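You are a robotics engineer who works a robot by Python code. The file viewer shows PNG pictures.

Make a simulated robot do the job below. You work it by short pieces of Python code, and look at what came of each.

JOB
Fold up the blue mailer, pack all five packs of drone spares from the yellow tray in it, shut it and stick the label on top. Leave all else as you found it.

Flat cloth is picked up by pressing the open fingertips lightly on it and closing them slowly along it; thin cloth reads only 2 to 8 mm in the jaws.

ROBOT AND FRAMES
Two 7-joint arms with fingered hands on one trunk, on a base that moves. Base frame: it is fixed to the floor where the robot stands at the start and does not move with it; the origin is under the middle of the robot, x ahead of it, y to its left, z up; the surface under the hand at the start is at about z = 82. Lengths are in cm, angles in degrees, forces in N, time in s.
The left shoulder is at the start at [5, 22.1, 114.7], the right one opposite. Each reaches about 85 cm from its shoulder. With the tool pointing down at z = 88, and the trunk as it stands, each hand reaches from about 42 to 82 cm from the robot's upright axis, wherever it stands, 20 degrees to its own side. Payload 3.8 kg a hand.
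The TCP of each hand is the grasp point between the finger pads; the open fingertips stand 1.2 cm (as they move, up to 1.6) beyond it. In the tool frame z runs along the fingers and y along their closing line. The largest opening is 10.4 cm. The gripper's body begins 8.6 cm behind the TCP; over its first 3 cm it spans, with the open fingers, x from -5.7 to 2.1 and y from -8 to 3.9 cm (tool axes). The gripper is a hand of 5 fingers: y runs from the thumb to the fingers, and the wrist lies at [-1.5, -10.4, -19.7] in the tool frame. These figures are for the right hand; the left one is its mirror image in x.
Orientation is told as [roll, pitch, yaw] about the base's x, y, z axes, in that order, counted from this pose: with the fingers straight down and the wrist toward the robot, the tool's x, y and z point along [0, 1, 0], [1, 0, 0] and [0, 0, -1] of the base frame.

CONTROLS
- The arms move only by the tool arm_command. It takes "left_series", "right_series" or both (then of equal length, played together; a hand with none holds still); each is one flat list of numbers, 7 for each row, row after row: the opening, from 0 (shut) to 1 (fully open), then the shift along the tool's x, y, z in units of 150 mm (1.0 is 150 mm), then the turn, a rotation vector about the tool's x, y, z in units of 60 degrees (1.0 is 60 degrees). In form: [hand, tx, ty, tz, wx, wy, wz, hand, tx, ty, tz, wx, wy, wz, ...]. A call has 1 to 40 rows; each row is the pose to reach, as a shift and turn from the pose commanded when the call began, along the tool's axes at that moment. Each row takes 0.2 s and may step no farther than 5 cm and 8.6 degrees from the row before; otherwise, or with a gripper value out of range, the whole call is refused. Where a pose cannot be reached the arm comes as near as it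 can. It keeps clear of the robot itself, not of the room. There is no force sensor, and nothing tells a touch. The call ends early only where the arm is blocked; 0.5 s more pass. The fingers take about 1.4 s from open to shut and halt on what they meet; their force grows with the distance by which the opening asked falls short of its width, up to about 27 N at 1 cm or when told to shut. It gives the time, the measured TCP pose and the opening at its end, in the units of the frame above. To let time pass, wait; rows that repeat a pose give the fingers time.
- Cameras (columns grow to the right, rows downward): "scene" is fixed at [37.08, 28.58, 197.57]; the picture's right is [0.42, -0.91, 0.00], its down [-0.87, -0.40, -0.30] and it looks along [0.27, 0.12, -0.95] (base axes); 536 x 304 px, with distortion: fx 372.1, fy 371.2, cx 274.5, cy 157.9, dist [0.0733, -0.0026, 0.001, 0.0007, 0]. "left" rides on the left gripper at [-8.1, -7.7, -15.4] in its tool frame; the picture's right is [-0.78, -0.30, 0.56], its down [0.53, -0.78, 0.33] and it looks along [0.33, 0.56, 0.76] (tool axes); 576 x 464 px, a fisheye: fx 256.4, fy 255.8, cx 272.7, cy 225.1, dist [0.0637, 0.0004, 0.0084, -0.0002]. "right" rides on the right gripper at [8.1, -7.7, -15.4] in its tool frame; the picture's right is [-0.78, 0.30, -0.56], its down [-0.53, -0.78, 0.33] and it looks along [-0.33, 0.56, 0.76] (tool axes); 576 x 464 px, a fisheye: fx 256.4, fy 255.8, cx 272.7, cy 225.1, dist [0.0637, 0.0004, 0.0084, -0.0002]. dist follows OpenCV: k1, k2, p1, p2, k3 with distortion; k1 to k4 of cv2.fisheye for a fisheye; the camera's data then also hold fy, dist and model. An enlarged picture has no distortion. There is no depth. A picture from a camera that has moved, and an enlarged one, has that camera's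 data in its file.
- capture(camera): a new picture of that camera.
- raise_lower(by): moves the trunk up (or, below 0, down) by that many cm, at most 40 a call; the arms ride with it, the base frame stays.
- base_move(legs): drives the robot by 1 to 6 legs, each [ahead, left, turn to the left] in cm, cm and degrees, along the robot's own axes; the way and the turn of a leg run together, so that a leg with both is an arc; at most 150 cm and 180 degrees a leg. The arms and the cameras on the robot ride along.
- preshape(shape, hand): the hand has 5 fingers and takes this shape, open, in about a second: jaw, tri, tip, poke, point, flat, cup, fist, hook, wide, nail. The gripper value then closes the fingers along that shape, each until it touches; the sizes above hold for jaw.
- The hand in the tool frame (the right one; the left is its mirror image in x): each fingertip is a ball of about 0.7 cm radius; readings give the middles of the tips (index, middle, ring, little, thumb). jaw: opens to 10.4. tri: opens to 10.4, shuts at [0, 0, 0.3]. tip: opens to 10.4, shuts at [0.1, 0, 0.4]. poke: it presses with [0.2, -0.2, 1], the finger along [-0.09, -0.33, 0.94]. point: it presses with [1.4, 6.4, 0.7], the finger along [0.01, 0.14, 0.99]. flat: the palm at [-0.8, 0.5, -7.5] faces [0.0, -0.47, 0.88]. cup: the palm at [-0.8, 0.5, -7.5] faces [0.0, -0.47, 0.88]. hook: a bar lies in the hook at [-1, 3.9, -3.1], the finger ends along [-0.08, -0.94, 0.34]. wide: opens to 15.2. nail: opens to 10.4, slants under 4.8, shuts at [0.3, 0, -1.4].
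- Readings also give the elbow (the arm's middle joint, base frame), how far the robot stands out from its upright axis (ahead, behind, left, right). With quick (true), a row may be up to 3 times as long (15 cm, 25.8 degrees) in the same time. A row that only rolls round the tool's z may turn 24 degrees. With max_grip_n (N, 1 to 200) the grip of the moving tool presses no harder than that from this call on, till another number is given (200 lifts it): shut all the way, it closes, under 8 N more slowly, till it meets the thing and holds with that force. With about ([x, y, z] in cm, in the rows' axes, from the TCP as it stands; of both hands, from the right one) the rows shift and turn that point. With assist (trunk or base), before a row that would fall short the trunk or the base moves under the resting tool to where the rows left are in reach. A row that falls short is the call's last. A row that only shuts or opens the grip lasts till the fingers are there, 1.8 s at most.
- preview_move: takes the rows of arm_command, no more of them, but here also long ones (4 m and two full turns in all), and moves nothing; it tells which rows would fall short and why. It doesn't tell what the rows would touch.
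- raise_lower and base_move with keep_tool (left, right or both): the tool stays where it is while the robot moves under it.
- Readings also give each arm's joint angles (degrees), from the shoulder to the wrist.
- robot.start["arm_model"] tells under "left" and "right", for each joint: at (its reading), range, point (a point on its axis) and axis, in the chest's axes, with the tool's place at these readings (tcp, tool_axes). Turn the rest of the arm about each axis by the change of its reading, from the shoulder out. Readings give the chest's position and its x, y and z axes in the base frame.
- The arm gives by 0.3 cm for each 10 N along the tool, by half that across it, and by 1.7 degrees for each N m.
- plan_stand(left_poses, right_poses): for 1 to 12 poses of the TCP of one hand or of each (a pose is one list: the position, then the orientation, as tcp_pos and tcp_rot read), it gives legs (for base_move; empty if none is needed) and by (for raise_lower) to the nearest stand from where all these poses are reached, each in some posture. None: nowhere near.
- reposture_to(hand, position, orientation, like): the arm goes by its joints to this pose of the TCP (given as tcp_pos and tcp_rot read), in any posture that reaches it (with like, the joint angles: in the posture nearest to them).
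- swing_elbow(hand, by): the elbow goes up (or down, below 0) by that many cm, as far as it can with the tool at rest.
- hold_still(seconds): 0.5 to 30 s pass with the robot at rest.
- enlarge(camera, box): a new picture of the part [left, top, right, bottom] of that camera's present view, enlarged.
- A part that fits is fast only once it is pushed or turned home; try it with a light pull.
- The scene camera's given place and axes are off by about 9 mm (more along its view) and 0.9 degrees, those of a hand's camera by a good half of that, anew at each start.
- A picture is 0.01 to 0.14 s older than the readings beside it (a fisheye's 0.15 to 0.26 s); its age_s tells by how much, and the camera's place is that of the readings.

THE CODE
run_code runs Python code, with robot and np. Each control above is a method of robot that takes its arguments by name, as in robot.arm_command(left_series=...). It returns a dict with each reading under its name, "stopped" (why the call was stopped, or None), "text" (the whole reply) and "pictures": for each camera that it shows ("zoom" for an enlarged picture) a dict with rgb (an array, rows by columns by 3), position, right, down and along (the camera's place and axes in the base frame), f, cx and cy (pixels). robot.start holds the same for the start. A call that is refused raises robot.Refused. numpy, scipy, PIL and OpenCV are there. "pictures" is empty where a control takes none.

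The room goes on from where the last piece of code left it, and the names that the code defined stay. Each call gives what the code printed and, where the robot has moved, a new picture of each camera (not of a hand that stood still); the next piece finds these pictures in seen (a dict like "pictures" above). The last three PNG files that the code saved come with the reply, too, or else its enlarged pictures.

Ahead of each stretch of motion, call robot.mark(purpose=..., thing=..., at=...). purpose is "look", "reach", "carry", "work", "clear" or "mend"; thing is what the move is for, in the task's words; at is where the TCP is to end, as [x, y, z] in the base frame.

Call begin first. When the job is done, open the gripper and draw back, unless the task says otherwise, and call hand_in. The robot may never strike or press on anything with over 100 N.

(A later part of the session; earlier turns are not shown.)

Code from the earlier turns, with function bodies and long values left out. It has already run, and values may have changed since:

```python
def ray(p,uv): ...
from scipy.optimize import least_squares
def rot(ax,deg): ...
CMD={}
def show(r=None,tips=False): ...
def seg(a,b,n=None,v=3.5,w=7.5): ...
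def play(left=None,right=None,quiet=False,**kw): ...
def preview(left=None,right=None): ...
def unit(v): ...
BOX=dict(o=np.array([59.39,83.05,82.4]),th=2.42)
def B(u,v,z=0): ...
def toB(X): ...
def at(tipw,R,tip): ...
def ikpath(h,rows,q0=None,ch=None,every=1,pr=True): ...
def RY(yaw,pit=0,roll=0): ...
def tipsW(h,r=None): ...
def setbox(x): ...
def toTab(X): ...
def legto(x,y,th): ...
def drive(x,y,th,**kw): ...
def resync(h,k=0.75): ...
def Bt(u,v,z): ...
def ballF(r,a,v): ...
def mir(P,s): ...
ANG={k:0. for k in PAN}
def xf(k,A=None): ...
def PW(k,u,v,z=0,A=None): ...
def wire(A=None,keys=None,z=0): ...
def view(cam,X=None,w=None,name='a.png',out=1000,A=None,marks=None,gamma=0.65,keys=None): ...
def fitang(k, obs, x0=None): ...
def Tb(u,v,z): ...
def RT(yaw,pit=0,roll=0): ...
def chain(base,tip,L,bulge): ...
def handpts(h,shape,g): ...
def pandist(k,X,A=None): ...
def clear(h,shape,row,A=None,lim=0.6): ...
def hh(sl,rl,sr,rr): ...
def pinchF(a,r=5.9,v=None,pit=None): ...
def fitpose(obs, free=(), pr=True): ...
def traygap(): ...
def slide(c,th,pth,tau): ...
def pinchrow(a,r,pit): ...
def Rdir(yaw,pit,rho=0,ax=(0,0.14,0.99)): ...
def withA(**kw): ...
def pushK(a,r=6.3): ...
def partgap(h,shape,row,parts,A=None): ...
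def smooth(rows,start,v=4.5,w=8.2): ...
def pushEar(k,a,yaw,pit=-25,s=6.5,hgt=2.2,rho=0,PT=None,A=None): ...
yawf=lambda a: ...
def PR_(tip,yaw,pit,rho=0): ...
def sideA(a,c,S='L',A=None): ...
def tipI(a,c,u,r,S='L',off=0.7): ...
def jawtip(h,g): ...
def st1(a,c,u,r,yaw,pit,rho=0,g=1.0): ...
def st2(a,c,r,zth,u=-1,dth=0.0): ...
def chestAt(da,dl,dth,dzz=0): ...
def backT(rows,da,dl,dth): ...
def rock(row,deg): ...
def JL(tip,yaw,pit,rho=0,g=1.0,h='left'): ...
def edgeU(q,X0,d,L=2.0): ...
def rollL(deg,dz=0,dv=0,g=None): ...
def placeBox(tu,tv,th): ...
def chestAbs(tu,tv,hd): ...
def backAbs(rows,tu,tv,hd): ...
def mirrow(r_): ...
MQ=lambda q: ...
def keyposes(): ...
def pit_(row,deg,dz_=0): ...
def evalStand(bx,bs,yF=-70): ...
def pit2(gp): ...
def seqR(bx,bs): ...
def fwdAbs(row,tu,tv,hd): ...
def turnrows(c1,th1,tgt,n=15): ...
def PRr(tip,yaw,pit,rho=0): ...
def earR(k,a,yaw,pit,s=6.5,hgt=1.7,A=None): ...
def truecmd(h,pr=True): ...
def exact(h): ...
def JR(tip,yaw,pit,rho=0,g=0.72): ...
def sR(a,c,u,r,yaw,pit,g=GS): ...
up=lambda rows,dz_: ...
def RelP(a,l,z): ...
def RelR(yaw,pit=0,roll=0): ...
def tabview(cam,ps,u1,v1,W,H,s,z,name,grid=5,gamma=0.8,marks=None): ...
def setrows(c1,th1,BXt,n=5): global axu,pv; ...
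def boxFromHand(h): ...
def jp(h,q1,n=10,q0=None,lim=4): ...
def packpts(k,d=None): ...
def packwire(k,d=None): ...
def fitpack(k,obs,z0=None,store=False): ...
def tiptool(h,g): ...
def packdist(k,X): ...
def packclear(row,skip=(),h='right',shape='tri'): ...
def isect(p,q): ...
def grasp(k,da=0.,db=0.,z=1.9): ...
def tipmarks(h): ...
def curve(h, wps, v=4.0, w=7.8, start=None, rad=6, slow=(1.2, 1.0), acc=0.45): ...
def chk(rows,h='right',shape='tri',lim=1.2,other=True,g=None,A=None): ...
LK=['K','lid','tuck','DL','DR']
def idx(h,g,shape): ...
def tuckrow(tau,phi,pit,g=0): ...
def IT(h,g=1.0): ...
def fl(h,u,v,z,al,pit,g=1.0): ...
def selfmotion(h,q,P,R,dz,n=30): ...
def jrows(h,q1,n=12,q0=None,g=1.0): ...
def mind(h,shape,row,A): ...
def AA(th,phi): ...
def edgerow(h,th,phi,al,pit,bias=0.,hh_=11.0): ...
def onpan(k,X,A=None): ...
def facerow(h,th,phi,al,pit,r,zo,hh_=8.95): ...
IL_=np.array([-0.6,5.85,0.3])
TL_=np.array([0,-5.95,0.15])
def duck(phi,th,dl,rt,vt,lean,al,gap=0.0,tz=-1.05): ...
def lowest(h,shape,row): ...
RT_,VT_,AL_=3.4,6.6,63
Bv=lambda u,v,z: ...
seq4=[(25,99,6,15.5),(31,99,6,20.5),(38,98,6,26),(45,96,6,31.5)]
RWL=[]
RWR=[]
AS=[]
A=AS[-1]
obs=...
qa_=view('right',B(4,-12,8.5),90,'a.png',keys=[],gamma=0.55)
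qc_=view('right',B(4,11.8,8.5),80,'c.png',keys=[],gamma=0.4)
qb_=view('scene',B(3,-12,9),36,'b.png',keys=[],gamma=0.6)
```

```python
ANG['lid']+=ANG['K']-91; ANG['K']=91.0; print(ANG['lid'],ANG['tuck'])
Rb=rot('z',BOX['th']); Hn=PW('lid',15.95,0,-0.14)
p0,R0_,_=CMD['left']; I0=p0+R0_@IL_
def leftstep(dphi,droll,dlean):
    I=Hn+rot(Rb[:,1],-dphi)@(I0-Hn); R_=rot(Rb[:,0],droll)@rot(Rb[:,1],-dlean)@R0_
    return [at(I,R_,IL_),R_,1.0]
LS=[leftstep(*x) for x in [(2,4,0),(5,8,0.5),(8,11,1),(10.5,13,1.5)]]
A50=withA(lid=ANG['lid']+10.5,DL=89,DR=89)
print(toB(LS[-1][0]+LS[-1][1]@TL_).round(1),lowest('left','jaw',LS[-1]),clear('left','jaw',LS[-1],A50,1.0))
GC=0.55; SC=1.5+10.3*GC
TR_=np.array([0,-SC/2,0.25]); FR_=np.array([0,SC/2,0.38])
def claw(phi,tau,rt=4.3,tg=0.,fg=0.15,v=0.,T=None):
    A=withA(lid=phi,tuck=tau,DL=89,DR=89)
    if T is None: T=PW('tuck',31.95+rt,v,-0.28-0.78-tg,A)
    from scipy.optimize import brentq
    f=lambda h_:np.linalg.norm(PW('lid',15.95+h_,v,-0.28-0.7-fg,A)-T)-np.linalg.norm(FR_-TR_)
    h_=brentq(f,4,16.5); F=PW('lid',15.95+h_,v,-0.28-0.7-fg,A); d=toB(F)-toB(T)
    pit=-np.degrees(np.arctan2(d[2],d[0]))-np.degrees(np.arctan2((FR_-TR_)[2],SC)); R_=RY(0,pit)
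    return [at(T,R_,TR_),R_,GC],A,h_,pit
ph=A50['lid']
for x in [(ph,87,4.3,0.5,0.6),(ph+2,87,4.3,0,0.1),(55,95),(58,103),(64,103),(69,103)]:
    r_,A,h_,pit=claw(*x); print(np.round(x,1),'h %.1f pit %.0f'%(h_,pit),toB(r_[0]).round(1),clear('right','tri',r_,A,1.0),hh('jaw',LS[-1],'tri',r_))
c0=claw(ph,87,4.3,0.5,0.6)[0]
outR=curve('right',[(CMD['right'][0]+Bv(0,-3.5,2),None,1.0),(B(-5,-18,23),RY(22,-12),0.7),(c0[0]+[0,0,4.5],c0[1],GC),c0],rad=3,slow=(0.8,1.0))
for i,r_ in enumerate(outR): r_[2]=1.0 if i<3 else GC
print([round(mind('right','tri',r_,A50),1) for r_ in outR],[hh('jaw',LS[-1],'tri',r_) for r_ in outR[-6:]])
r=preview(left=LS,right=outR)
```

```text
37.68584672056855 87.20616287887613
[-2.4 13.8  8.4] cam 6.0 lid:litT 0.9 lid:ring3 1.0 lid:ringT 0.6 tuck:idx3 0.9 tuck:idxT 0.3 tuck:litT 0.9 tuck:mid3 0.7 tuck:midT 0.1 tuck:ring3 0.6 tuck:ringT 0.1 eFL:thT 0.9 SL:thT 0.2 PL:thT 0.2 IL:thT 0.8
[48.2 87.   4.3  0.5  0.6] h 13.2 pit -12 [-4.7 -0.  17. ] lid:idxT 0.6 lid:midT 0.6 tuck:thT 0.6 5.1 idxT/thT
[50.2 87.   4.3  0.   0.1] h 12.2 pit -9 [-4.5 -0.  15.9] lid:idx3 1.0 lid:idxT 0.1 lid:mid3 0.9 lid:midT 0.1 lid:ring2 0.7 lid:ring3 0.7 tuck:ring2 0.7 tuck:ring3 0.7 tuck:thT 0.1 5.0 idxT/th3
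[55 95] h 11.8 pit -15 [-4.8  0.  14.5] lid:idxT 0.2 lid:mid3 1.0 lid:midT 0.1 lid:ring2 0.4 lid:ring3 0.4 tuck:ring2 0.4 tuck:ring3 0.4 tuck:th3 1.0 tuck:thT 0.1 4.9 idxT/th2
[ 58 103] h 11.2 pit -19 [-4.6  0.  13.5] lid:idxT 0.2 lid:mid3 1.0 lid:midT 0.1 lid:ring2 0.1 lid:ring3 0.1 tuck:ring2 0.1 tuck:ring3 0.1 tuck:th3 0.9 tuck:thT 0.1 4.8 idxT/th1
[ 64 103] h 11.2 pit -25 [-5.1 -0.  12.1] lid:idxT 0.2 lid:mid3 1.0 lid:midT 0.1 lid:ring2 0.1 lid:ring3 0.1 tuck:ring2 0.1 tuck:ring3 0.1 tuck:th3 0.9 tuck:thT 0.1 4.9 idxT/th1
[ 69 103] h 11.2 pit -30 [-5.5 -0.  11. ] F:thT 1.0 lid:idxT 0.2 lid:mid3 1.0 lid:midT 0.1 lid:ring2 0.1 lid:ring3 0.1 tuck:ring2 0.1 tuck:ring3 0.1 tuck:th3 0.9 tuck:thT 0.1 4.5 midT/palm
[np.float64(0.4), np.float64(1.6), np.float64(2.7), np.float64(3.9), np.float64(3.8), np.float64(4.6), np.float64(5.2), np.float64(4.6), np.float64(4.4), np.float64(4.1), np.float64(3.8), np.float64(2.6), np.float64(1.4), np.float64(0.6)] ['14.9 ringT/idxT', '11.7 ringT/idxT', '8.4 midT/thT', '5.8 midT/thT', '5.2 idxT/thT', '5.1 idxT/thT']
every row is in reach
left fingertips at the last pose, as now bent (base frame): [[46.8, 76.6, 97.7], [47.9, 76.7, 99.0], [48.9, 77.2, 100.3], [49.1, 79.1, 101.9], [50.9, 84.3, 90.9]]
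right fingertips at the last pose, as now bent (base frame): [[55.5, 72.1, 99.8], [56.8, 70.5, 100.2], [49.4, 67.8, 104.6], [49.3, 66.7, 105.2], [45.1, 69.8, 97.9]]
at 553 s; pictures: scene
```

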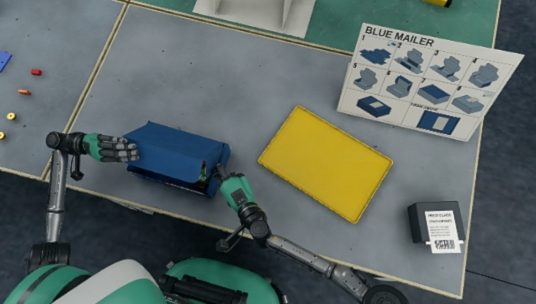

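```python
LS=[leftstep(*x) for x in [(1.5,5,0.5),(4,11,1.5),(7,16,3),(9.5,20,4),(10.5,22,4.5)]]
for r_ in LS: print(toB(r_[0]+r_[1]@TL_).round(1),end=' ')
print(lowest('left','jaw',LS[-1]),clear('left','jaw',LS[-1],A50,1.0))
GC=0.5; SC=1.5+10.3*GC; TR_=np.array([0,-SC/2,0.28]); FR_=np.array([0,SC/2,0.38])
for x in [(ph,87,4.2,0.6,0.8),(ph+2,87,4.2,0,0.1),(55,95,4.2),(58,103,4.2),(69,103,4.2)]:
    r_,A,h_,pit=claw(*x); print(np.round(x,1),'h %.1f pit %.0f'%(h_,pit),toB(r_[0]).round(1),clear('right','tri',r_,A,0.7),hh('jaw',LS[-1],'tri',r_))
c0=claw(ph,87,4.2,0.6,0.8)[0]; c0[0]=c0[0]+[0,0,0.8]
outR=curve('right',[(CMD['right'][0]+Bv(0,-3.5,2),None,1.0),(B(-5,-18,23),RY(22,-12),0.7),(c0[0]+[0,0,4.0],c0[1],GC),c0],rad=3,slow=(0.8,1.0))
for i,r_ in enumerate(outR): r_[2]=1.0 if i<3 else GC
r=preview(left=LS,right=outR); assert 'every row' in r['text']
robot.mark(purpose='reach',thing='tuck flap of the blue mailer',at=[float(x) for x in c0[0]])
play(left=LS,right=outR); show(tips=True)
qa_=view('right',B(-3,2,13),300,'a.png',keys=LK+['F'],A=A50,gamma=0.6,marks=tipmarks('right'))
qc_=view('left',B(-3,6,12),260,'c.png',keys=LK+['PL','F'],A=A50,gamma=0.6,marks=tipmarks('left'))
qb_=view('scene',B(-1,0,12),150,'b.png',keys=LK+['F'],A=A50,gamma=0.7)
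```

```text
[-1.1 12.7  9.7] [-1.3 13.5  9.9] [-1.6 14.1  9.9] [-1.8 14.5  9.8] [-1.9 14.7  9.9] cam 9.1 lid:ringT 0.7 tuck:idx3 1.0 tuck:idxT 0.3 tuck:mid3 0.9 tuck:midT 0.1 tuck:ring3 0.9 tuck:ringT 0.3
[48.2 87.   4.2  0.6  0.8] h 14.4 pit -20 [-5.1 -0.  17.5]  5.1 midT/thT
[50.2 87.   4.2  0.   0.1] h 12.9 pit -12 [-4.7  0.  16.1] lid:idxT 0.1 lid:midT 0.1 tuck:thT 0.1 5.0 idxT/th3
[55.  95.   4.2] h 12.5 pit -19 [-5.   0.  14.7] lid:idxT 0.2 lid:midT 0.1 lid:ring2 0.7 lid:ring3 0.7 tuck:ring2 0.7 tuck:ring3 0.7 tuck:thT 0.1 5.0 idxT/th2
[ 58.  103.    4.2] h 11.9 pit -23 [-4.9 -0.  13.7] lid:idxT 0.2 lid:midT 0.1 lid:ring2 0.2 lid:ring3 0.2 tuck:ring2 0.2 tuck:ring3 0.2 tuck:thT 0.1 5.0 idxT/th2
[ 69.  103.    4.2] h 11.9 pit -34 [-5.8 -0.  11.1] lid:idxT 0.2 lid:midT 0.1 lid:ring2 0.2 lid:ring3 0.2 tuck:ring2 0.2 tuck:ring3 0.2 tuck:thT 0.1 4.3 ringT/idx1
every row is in reach
left fingertips at the last pose, as now bent (base frame): [[47.1, 76.9, 97.6], [47.9, 76.5, 99.1], [48.8, 76.8, 100.4], [49.1, 78.4, 102.3], [51.2, 85.3, 92.4]]
right fingertips at the last pose, as now bent (base frame): [[55.9, 72.1, 102.3], [56.2, 70.4, 102.3], [48.3, 67.7, 105.6], [48.1, 66.6, 106.2], [45.0, 69.8, 98.6]]
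t 558.7 stopped None
left [49.11 81.   95.55] [  51.7  -32.2 -116.8] w 10.16 jaw err [-0.03 -0.14  0.08] 0.3 q [17, 42, 12, 92, 126, -96, -115]
right [ 50.54  70.6  100.6 ] [ -0.2 -19.7   8.1] w 5.06 tri err [ 0.08  0.08 -0.08] 0.3 q [123, -6, -104, 102, 57, -89, 113]
t 558.7 stopped None
left [49.11 81.   95.55] [  51.7  -32.2 -116.8] w 10.16 jaw err [-0.03 -0.14  0.08] 0.3 q [17, 42, 12, 92, 126, -96, -115]
   tips [[-0.53, 5.09, 0.47], [1.1, 5.9, 0.36], [2.73, 6.01, 0.03], [4.24, 5.67, -1.87], [-0.03, -5.84, 0.23]]
right [ 50.54  70.6  100.6 ] [ -0.2 -19.7   8.1] w 5.06 tri err [ 0.08  0.08 -0.08] 0.3 q [123, -6, -104, 102, 57, -89, 113]
   tips [[0.92, 3.31, 0.4], [-0.88, 3.2, 0.44], [-2.47, -0.7, -5.45], [-3.73, -0.87, -6.15], [-0.01, -3.43, 0.28]]
at 559 s; pictures: scene, right, left, a.png, c.png, b.png
```

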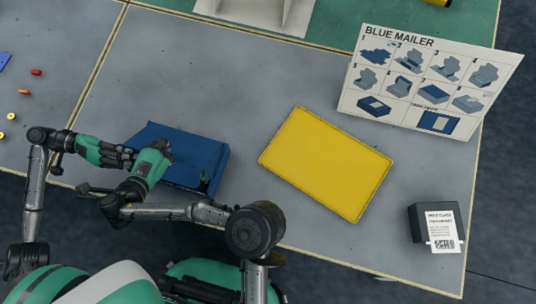

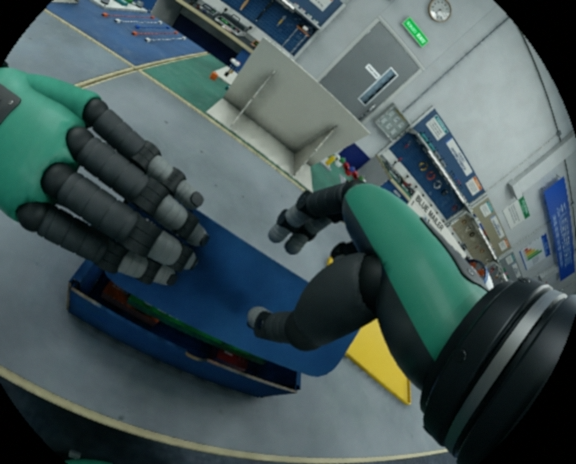

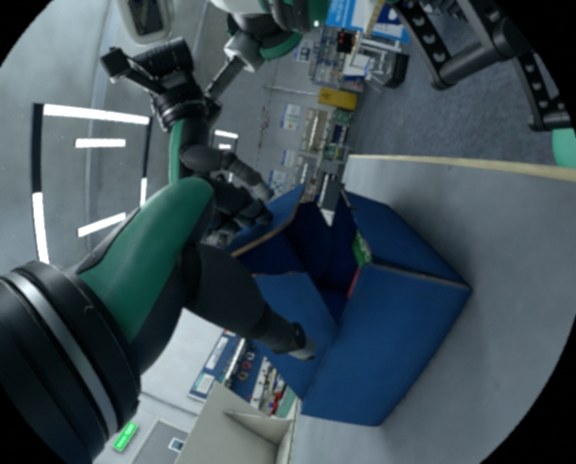

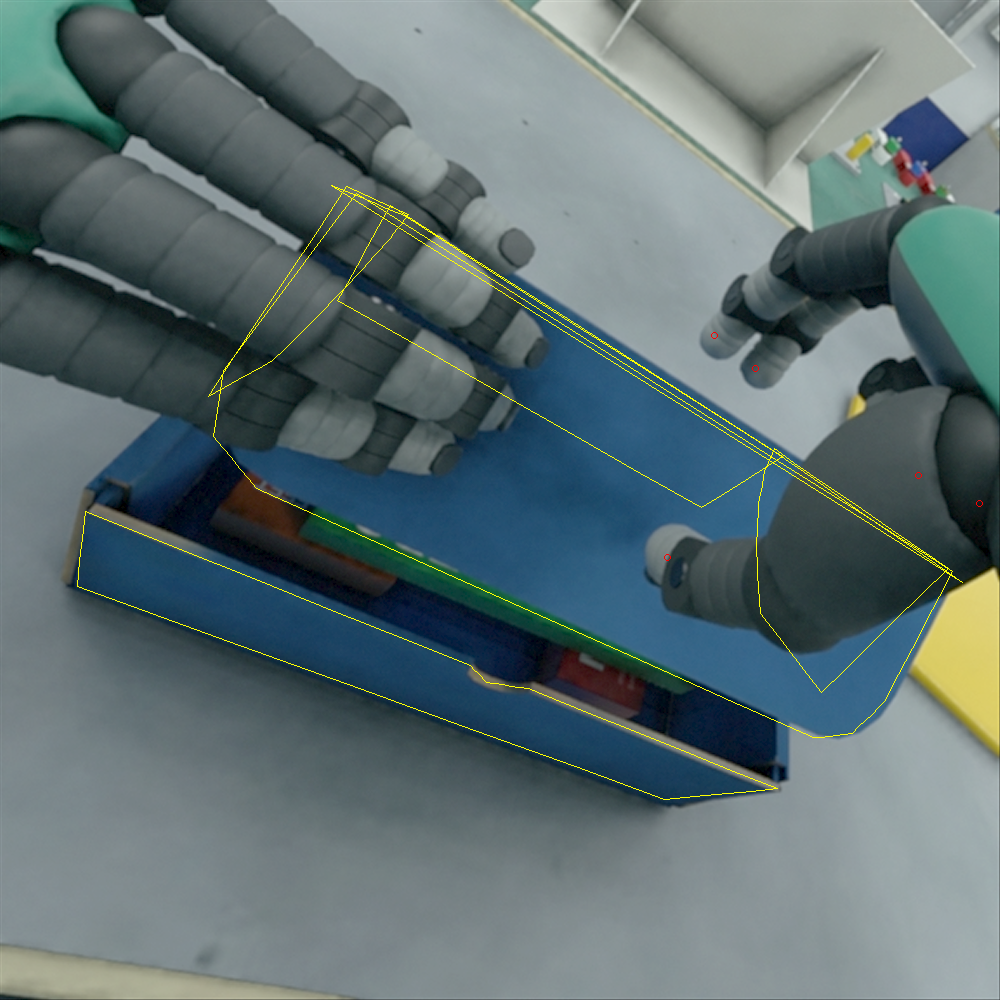

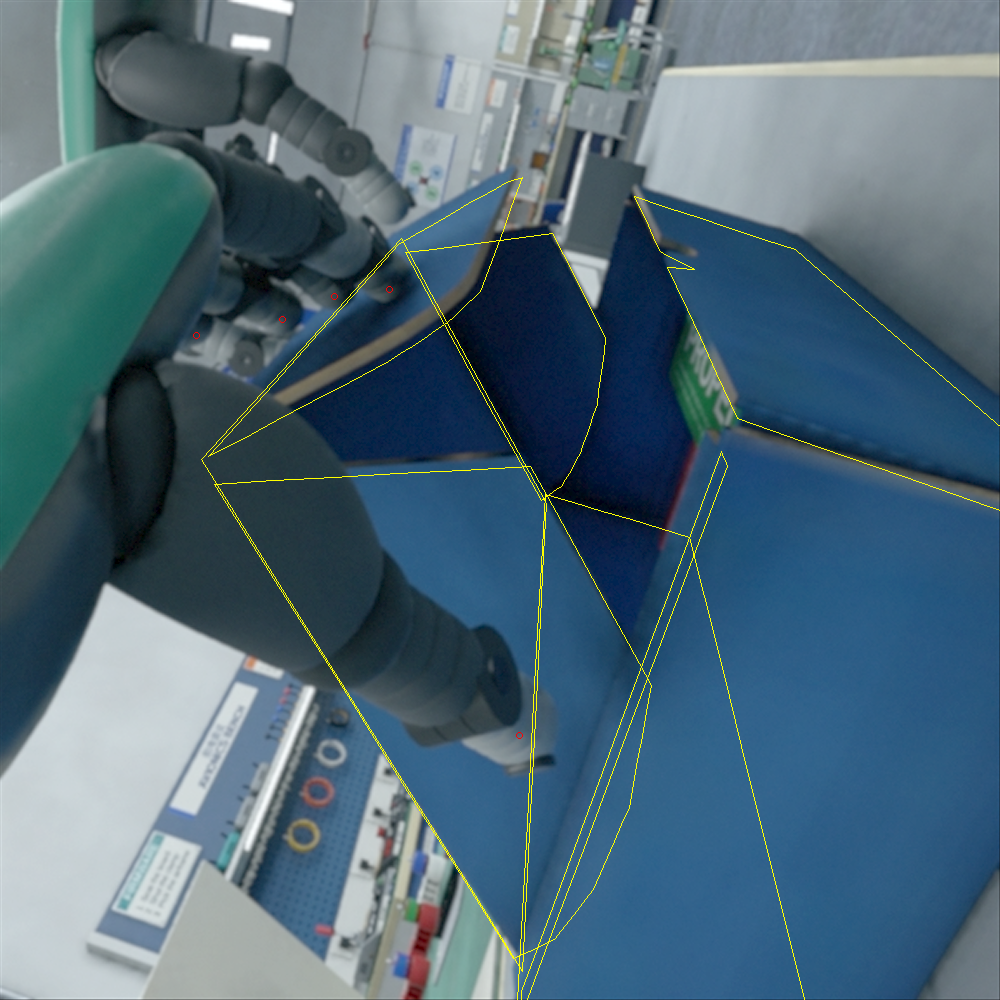

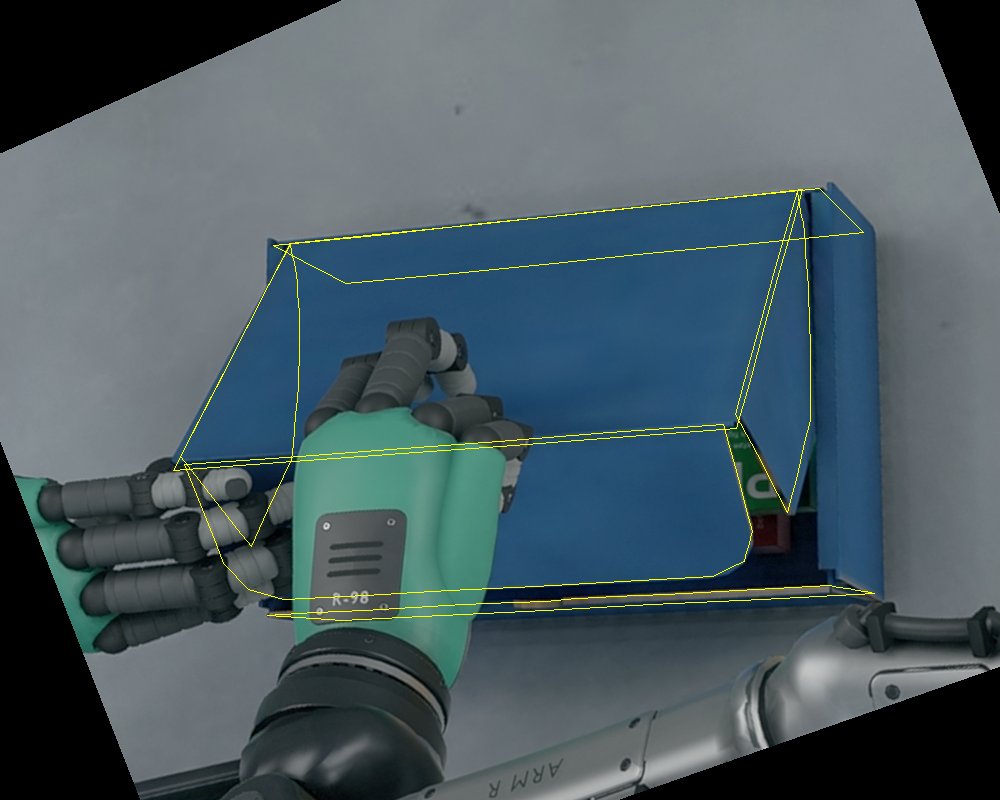

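```python
ANG.update(lid=47.5,tuck=86,DL=89,DR=89)
hold,Ah,h_,pit=claw(53,78,4.2,0,0.0); print(h_,pit,toB(hold[0]))
Rs=RY(-88,0); Ps=at(B(8.95,-2.3,6.0),Rs,IL_); stop=[Ps,Rs,1.0]
print(toB(Ps+Rs@TL_).round(2),clear('left','jaw',stop,Ah,1.5),hh('jaw',stop,'tri',hold))
p0=CMD['left'][0]
toS=curve('left',[(p0+Bv(0,2,4),None),(B(8,11,17),RY(-95,-20)),(Ps+Bv(2,0,5),Rs),(Ps+Bv(1.3,0,0.3),Rs),stop],rad=3,slow=(1.0,0.6))
Rr=seg(CMD['right'],hold,n=4)
print([round(mind('left','jaw',r_,Ah),1) for r_ in toS],[hh('jaw',r_,'tri',hold) for r_ in toS])
ikpath('left',toS)
r=preview(left=[CMD['left']]*3+toS,right=Rr)
```

```text
13.125113412985554 -10.525105071059766 [-5.45  0.   15.82]
[9.14 9.51 6.15] K:idx2 0.2 K:idx3 0.0 K:idxT 0.1 K:th2 0.3 K:th3 0.1 K:thT 0.3 lid:idx2 0.2 lid:idx3 0.0 lid:idxT 1.1 lid:th2 0.3 lid:th3 0.1 lid:thT 1.1 7.7 cam/idx1
[np.float64(1.0), np.float64(2.0), np.float64(1.8), np.float64(1.9), np.float64(3.2), np.float64(4.5), np.float64(5.6), np.float64(6.0), np.float64(5.8), np.float64(4.4), np.float64(3.7), np.float64(2.0), np.float64(1.5), np.float64(0.7), np.float64(0.0)] ['5.6 idxT/th2', '6.2 ringT/palm', '5.8 ringT/idx1', '5.1 midT/idx1', '4.7 midT/idx1', '4.8 idxT/idx2', '5.7 idxT/idx2', '6.8 idxT/idx2', '7.9 idx3/idx2', '8.8 idx2/idx2', '9.7 palm/idx2', '8.7 cam/idx1', '8.3 cam/idx1', '7.9 cam/idx1', '7.7 cam/idx1']
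left max err 0.00 end q [76, 38, -59, 63, 101, -83, -71] elbow [ 31.12  89.55 106.34]
every row is in reach
left fingertips at the last pose, as now bent (base frame): [[64.6, 71.1, 88.1], [66.3, 70.5, 88.2], [67.9, 70.6, 88.6], [69.4, 71.2, 90.5], [63.2, 81.9, 88.4]]
right fingertips at the last pose, as now bent (base frame): [[53.2, 71.8, 98.3], [53.4, 70.0, 98.3], [48.8, 67.8, 103.4], [48.7, 66.6, 104.1], [46.8, 70.0, 97.2]]
at 559 s; pictures: scene
```

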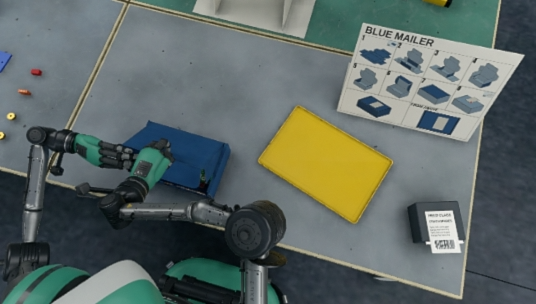

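```python
robot.mark(purpose='reach',thing='back wall of the blue mailer',at=[float(x) for x in Ps])
play(left=[list(CMD['left'])]*3+toS,right=Rr); show(tips=True)
qa_=view('right',B(-4,0,11),300,'a.png',keys=['tuck','F'],A=Ah,gamma=0.6,marks=tipmarks('right'))
qc_=view('left',B(1,3,9),330,'c.png',keys=LK+['PL','F'],A=Ah,gamma=0.6,marks=tipmarks('left'))
qb_=view('scene',B(-1,0,10),150,'b.png',keys=LK+['F'],A=Ah,gamma=0.7)
```

```text
t 562.9 stopped None
left [64.19 76.18 88.74] [  0.2   0.  -79.9] w 10.3 jaw err [-0.03  0.08  0.09] 0.2 q [67, 32, -40, 64, 87, -91, -70]
right [50.08 70.34 98.19] [  0.1 -10.6   8.1] w 5.22 tri err [-0.   -0.13  0.02] 0.1 q [113, -3, -98, 100, 57, -92, 106]
t 562.9 stopped None
left [64.19 76.18 88.74] [  0.2   0.  -79.9] w 10.3 jaw err [-0.03  0.08  0.09] 0.2 q [67, 32, -40, 64, 87, -91, -70]
   tips [[-0.55, 5.72, 0.26], [1.1, 5.9, 0.36], [2.73, 6.01, 0.03], [4.24, 5.67, -1.87], [-0.11, -5.81, 0.18]]
right [50.08 70.34 98.19] [  0.1 -10.6   8.1] w 5.22 tri err [-0.   -0.13  0.02] 0.1 q [113, -3, -98, 100, 57, -92, 106]
   tips [[0.92, 3.31, 0.4], [-0.9, 3.3, 0.47], [-2.47, -0.7, -5.45], [-3.73, -0.87, -6.15], [-0.01, -3.43, 0.28]]
at 563 s; pictures: scene, right, left, a.png, c.png, b.png
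```

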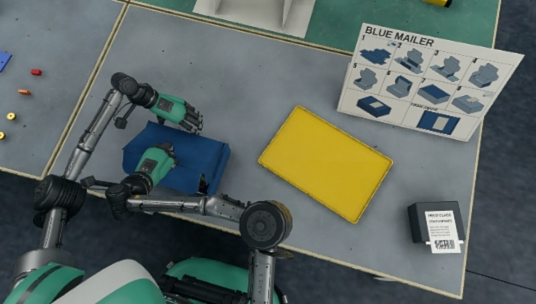

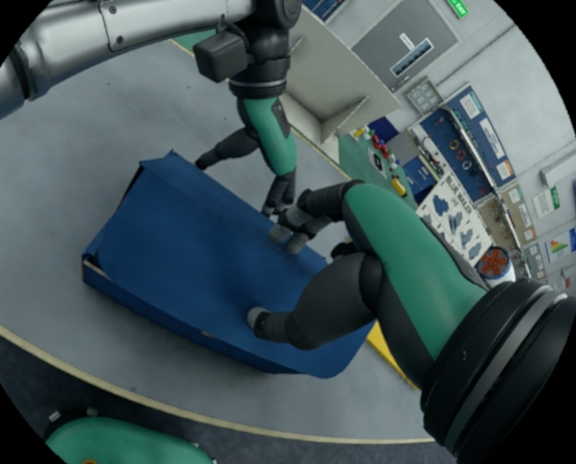

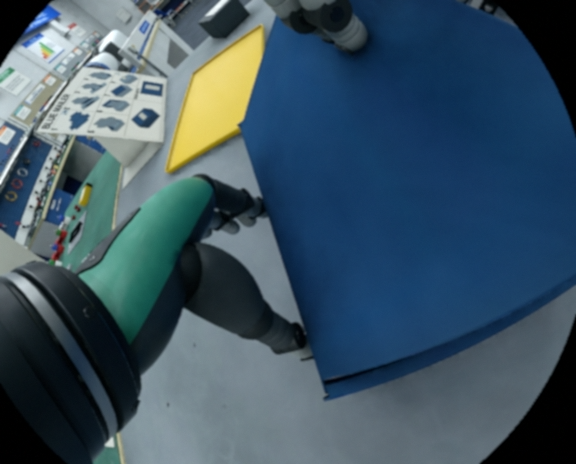

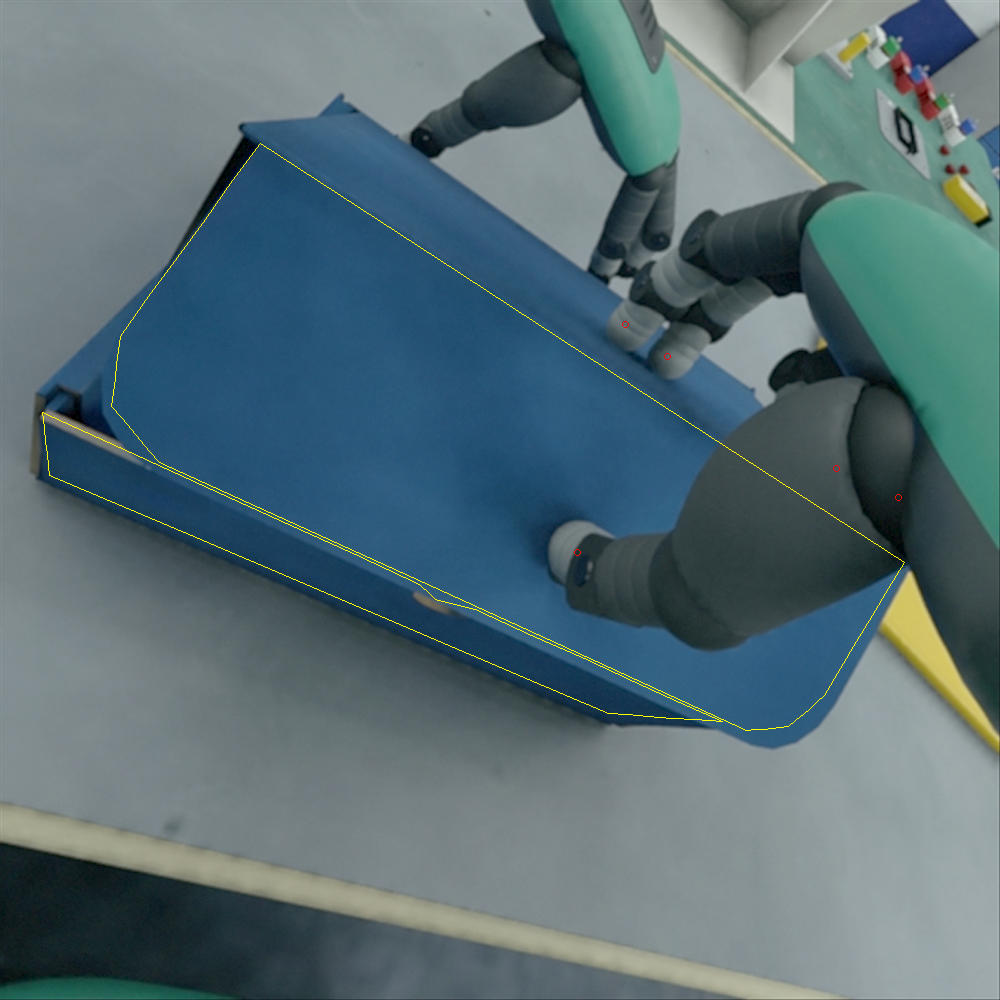

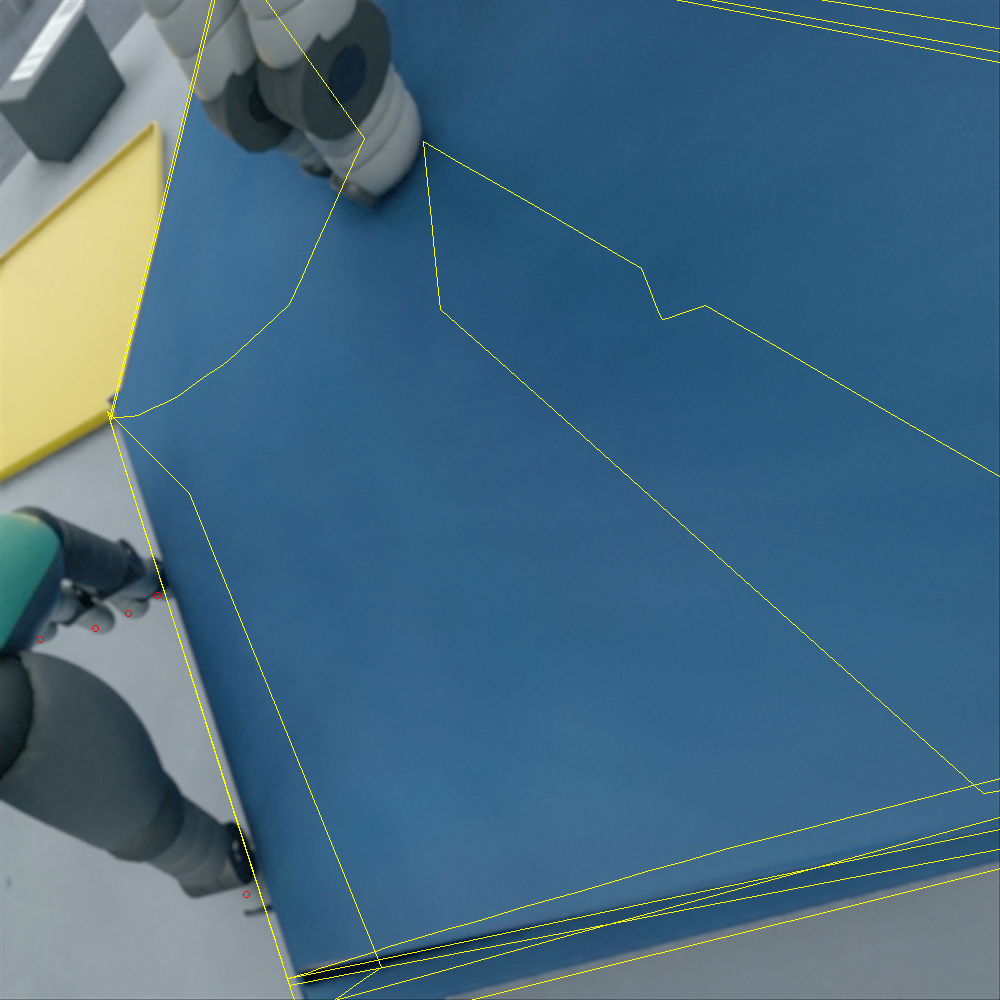

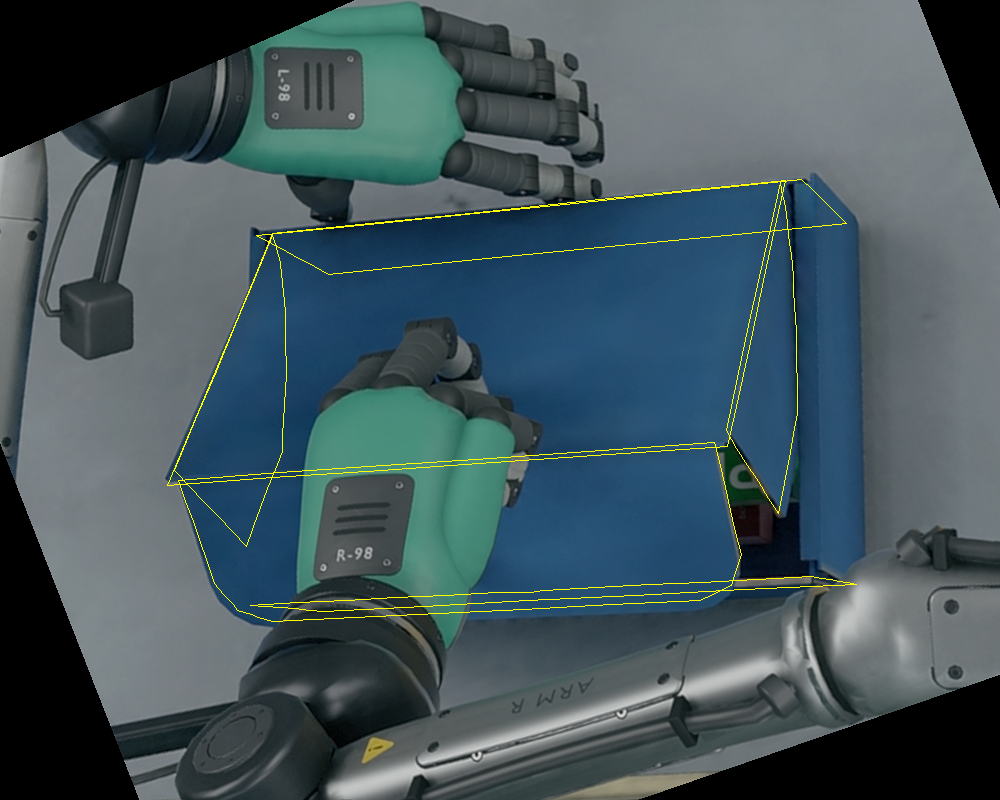

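```python
seq5=[(53.5,84),(54.3,91),(55.3,98),(57,103),(60,105)]
CL=[claw(p_,t_,4.1,0,0.1) for p_,t_ in seq5]
robot.mark(purpose='work',thing='tuck flap of the blue mailer',at=[float(x) for x in claw(70,104,4.1)[0][0]])
play(right=[c[0] for c in CL]); show(tips=True)
A=CL[-1][1]
qa_=view('right',B(-7,1,9),260,'a.png',keys=['tuck','F'],A=A,gamma=0.6,marks=tipmarks('right'))
qb_=view('scene',B(-4,-8,10),70,'b.png',keys=['tuck','F','DR'],A=A,gamma=0.7)
qc_=view('scene',B(-1,0,10),150,'c.png',keys=LK+['F'],A=A,gamma=0.7)
```

```text
t 564.4 stopped None
left [64.2  76.22 88.76] [  0.2   0.  -79.9] w 10.11 jaw err [-0.02  0.12  0.11] 0.2 q [67, 32, -40, 63, 87, -91, -70]
right [50.5  70.59 95.67] [  0.1 -22.3   8.2] w 5.2 tri err [-0.13  0.04  0.13] 0.2 q [105, -5, -101, 103, 38, -98, 110]
t 564.4 stopped None
left [64.2  76.22 88.76] [  0.2   0.  -79.9] w 10.11 jaw err [-0.02  0.12  0.11] 0.2 q [67, 32, -40, 63, 87, -91, -70]
   tips [[-0.47, 5.8, 0.28], [1.1, 5.9, 0.36], [2.73, 6.01, 0.03], [4.24, 5.67, -1.87], [-0.09, -6.0, 0.24]]
right [50.5  70.59 95.67] [  0.1 -22.3   8.2] w 5.2 tri err [-0.13  0.04  0.13] 0.2 q [105, -5, -101, 103, 38, -98, 110]
   tips [[0.92, 3.31, 0.4], [-0.9, 3.3, 0.47], [-2.47, -0.7, -5.45], [-3.73, -0.87, -6.15], [-0.01, -3.43, 0.28]]
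at 564 s; pictures: scene, right, a.png, b.png, c.png
```

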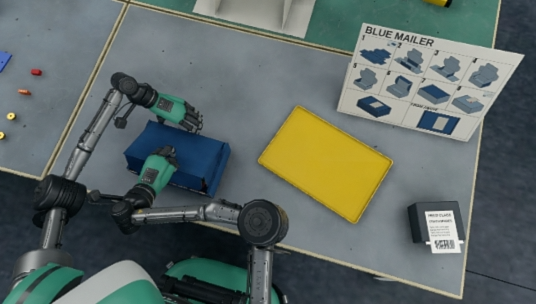

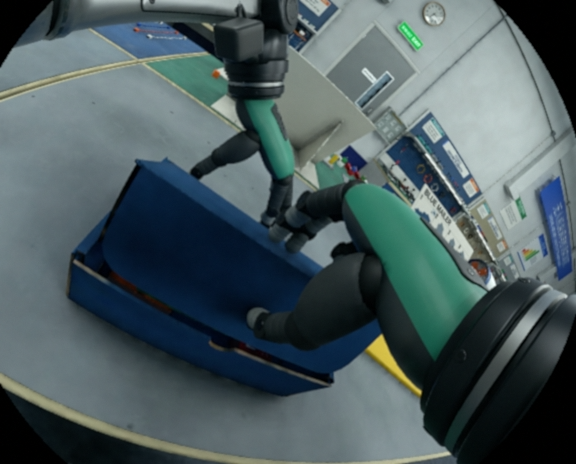

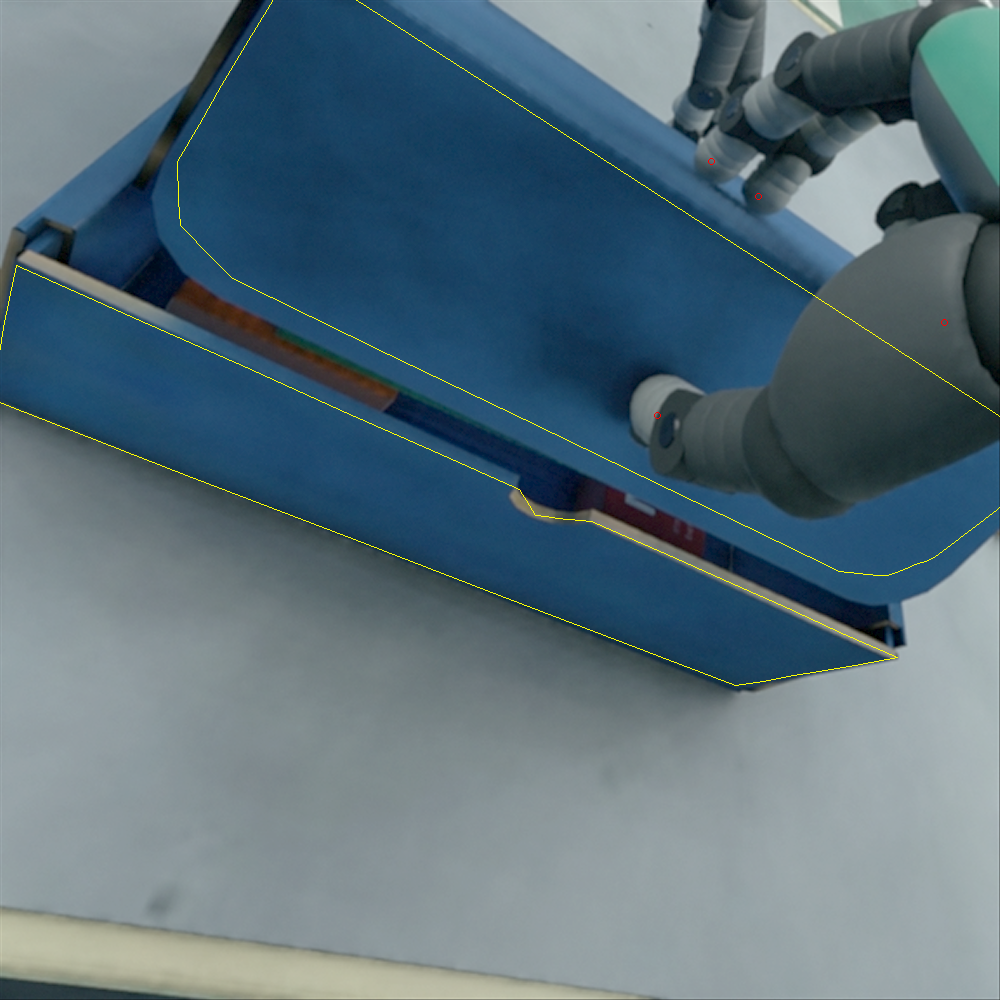

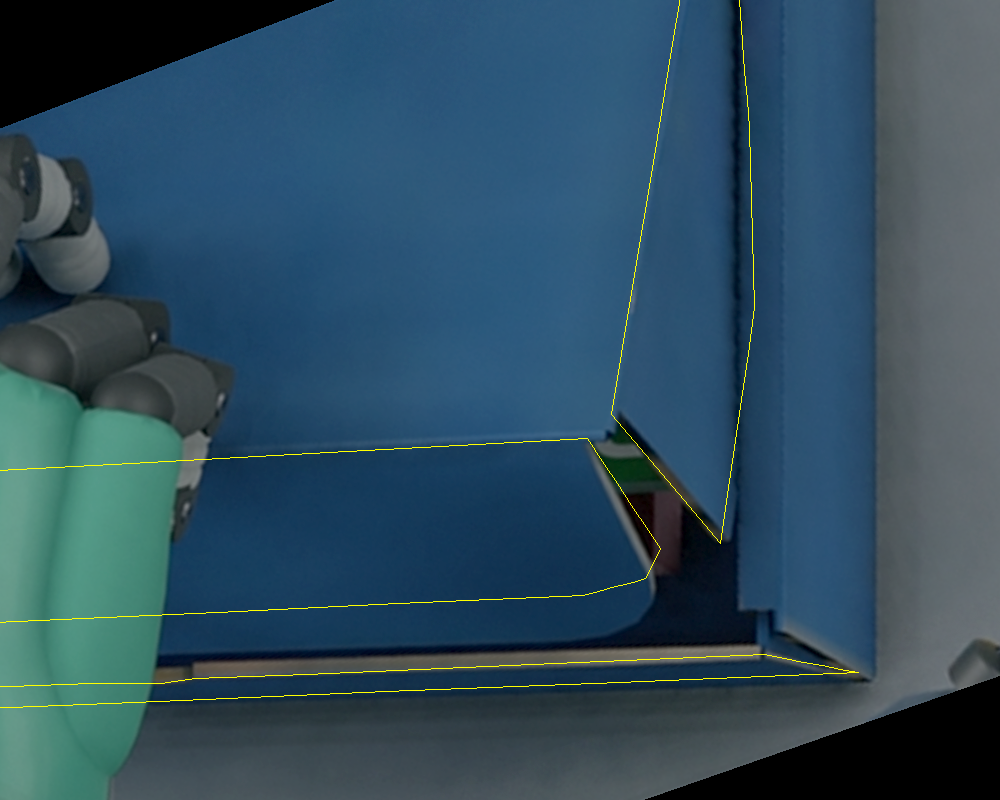

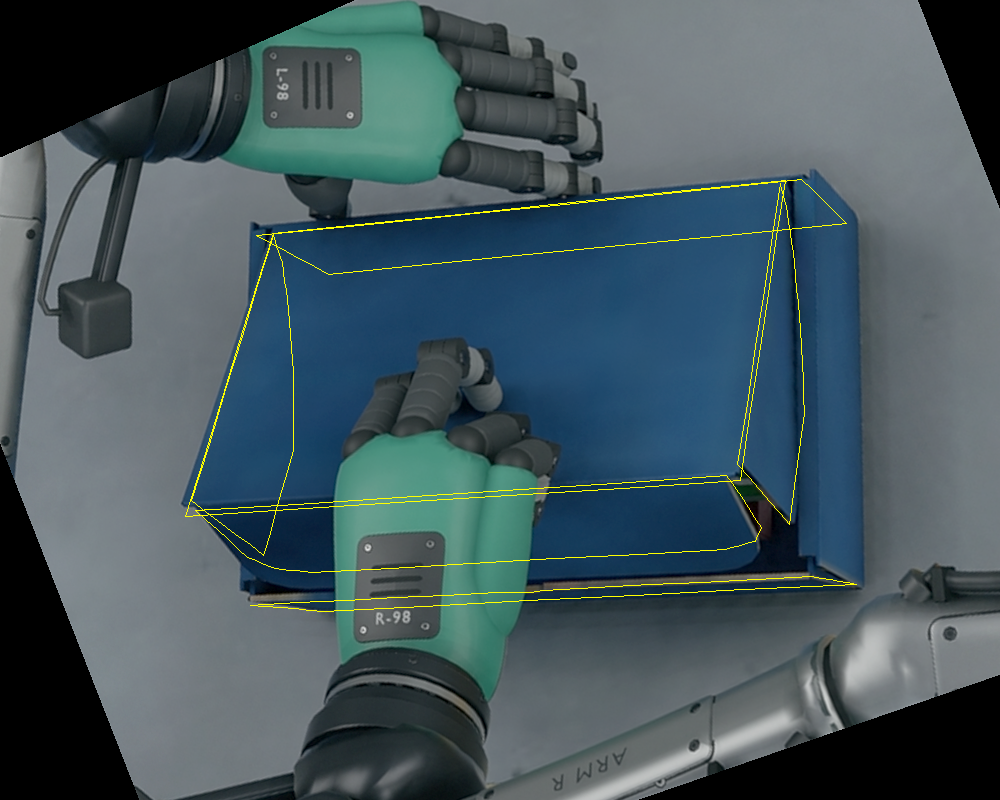

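```python
def line_uz(obs):
    # a line along v seen in several pictures: (pic,[px...]) -> u,z at v=0 and slope
    def f(x):
        out=[]
        for q,pxs in obs:
            o=toB(q['position']); d=ray(q,pxs)@rot('z',BOX['th'])
            for dd in d:
                n=unit(np.cross(dd,[x[2],1,0])); out.append((np.array([x[0],0,x[1]])-o)@n)
        return out
    s=least_squares(f,[-8,8,0]); return s.x.round(2),np.round(s.fun,2)
print('tuck edge',line_uz([(qa_,[(232,308),(560,462),(840,600)]),(qb_,[(200,657),(560,641)]),(qc_,[(300,588),(715,567)])]))
print('F inner top',line_uz([(qa_,[(30,252),(500,470),(880,644)]),(qb_,[(200,663),(755,647)]),(qc_,[(260,594),(800,570)])]))
print('model',toB(PW('tuck',39.05,0,-0.28,A)),toB(PW('F',-15.9,3,0,A)))
```

```text
tuck edge (array([-8.33,  8.68,  0.01]), array([ 0.01, -0.05,  0.04,  0.1 ,  0.04, -0.03, -0.12]))
F inner top (array([-8.34,  7.35,  0.01]), array([ 0.01,  0.02, -0.03,  0.02,  0.06, -0.03, -0.06]))
model [-7.83 -0.    8.56] [-8.71  3.    7.59]
at 564 s; pictures: none, as the robot has not moved
```

```python
seq6=[(60,109),(61.5,111.5),(64.5,112),(68,112),(71,112)]
CL=[claw(p_,t_,4.1,0,0.1) for p_,t_ in seq6]
for c in CL: print(toB(c[0][0]+c[0][1]@TR_).round(2),round(c[2],1),round(c[3]),clear('right','tri',c[0],c[1],0.5))
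robot.mark(purpose='work',thing='tuck flap of the blue mailer',at=[float(x) for x in CL[-1][0][0]])
play(right=[c[0] for c in CL]); show(tips=True)
A=CL[-1][1]
qa_=view('right',B(-7,1,8),260,'a.png',keys=[],A=A,gamma=0.6,marks=tipmarks('right'))
qb_=view('scene',B(-4,-8,10),70,'b.png',keys=[],A=A,gamma=0.7)
qc_=view('scene',B(-1,0,10),150,'c.png',keys=LK+['F'],A=A,gamma=0.7)
```

```text
[-7.6   0.   11.54] 11.3 -22 lid:idxT 0.1 lid:midT 0.1 lid:ring2 0.1 lid:ring3 0.1 tuck:ring2 0.1 tuck:ring3 0.1 tuck:thT 0.1
[-7.52  0.   11.07] 11.1 -23 lid:idxT 0.1 lid:midT 0.1 lid:ring2 0.2 lid:ring3 0.2 tuck:ring2 0.2 tuck:ring3 0.2 tuck:thT 0.1
[-7.64 -0.   10.24] 11.0 -26 lid:idxT 0.1 lid:midT 0.1 lid:ring2 0.2 lid:ring3 0.2 tuck:ring2 0.2 tuck:ring3 0.2 tuck:thT 0.1
[-7.77 -0.    9.28] 11.0 -30 lid:idxT 0.1 lid:midT 0.1 lid:ring2 0.2 lid:ring3 0.2 tuck:ring2 0.2 tuck:ring3 0.2 tuck:thT 0.1
[-7.83  0.    8.45] 11.0 -33 lid:idxT 0.1 lid:midT 0.1 lid:ring2 0.2 lid:ring3 0.2 tuck:ring2 0.2 tuck:ring3 0.2 tuck:thT 0.1
t 565.8 stopped None
left [64.24 76.19 88.76] [  0.   -0.2 -79.8] w 9.5 jaw err [0.02 0.09 0.11] 0.2 q [67, 32, -40, 63, 87, -91, -70]
right [50.25 70.44 92.86] [  0.1 -32.4   8.5] w 5.25 tri err [-0.09 -0.06  0.03] 0.5 q [96, -7, -106, 104, 20, -105, 112]
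t 565.8 stopped None
left [64.24 76.19 88.76] [  0.   -0.2 -79.8] w 9.5 jaw err [0.02 0.09 0.11] 0.2 q [67, 32, -40, 63, 87, -91, -70]
   tips [[-0.53, 5.54, 0.34], [1.1, 5.9, 0.36], [2.73, 6.01, 0.03], [4.24, 5.67, -1.87], [0.02, -6.01, 0.1]]
right [50.25 70.44 92.86] [  0.1 -32.4   8.5] w 5.25 tri err [-0.09 -0.06  0.03] 0.5 q [96, -7, -106, 104, 20, -105, 112]
   tips [[0.92, 3.31, 0.4], [-0.9, 3.3, 0.47], [-2.47, -0.7, -5.45], [-3.73, -0.87, -6.15], [-0.01, -3.43, 0.28]]
at 570 s; pictures: scene, right, left, a.png, b.png, c.png
```

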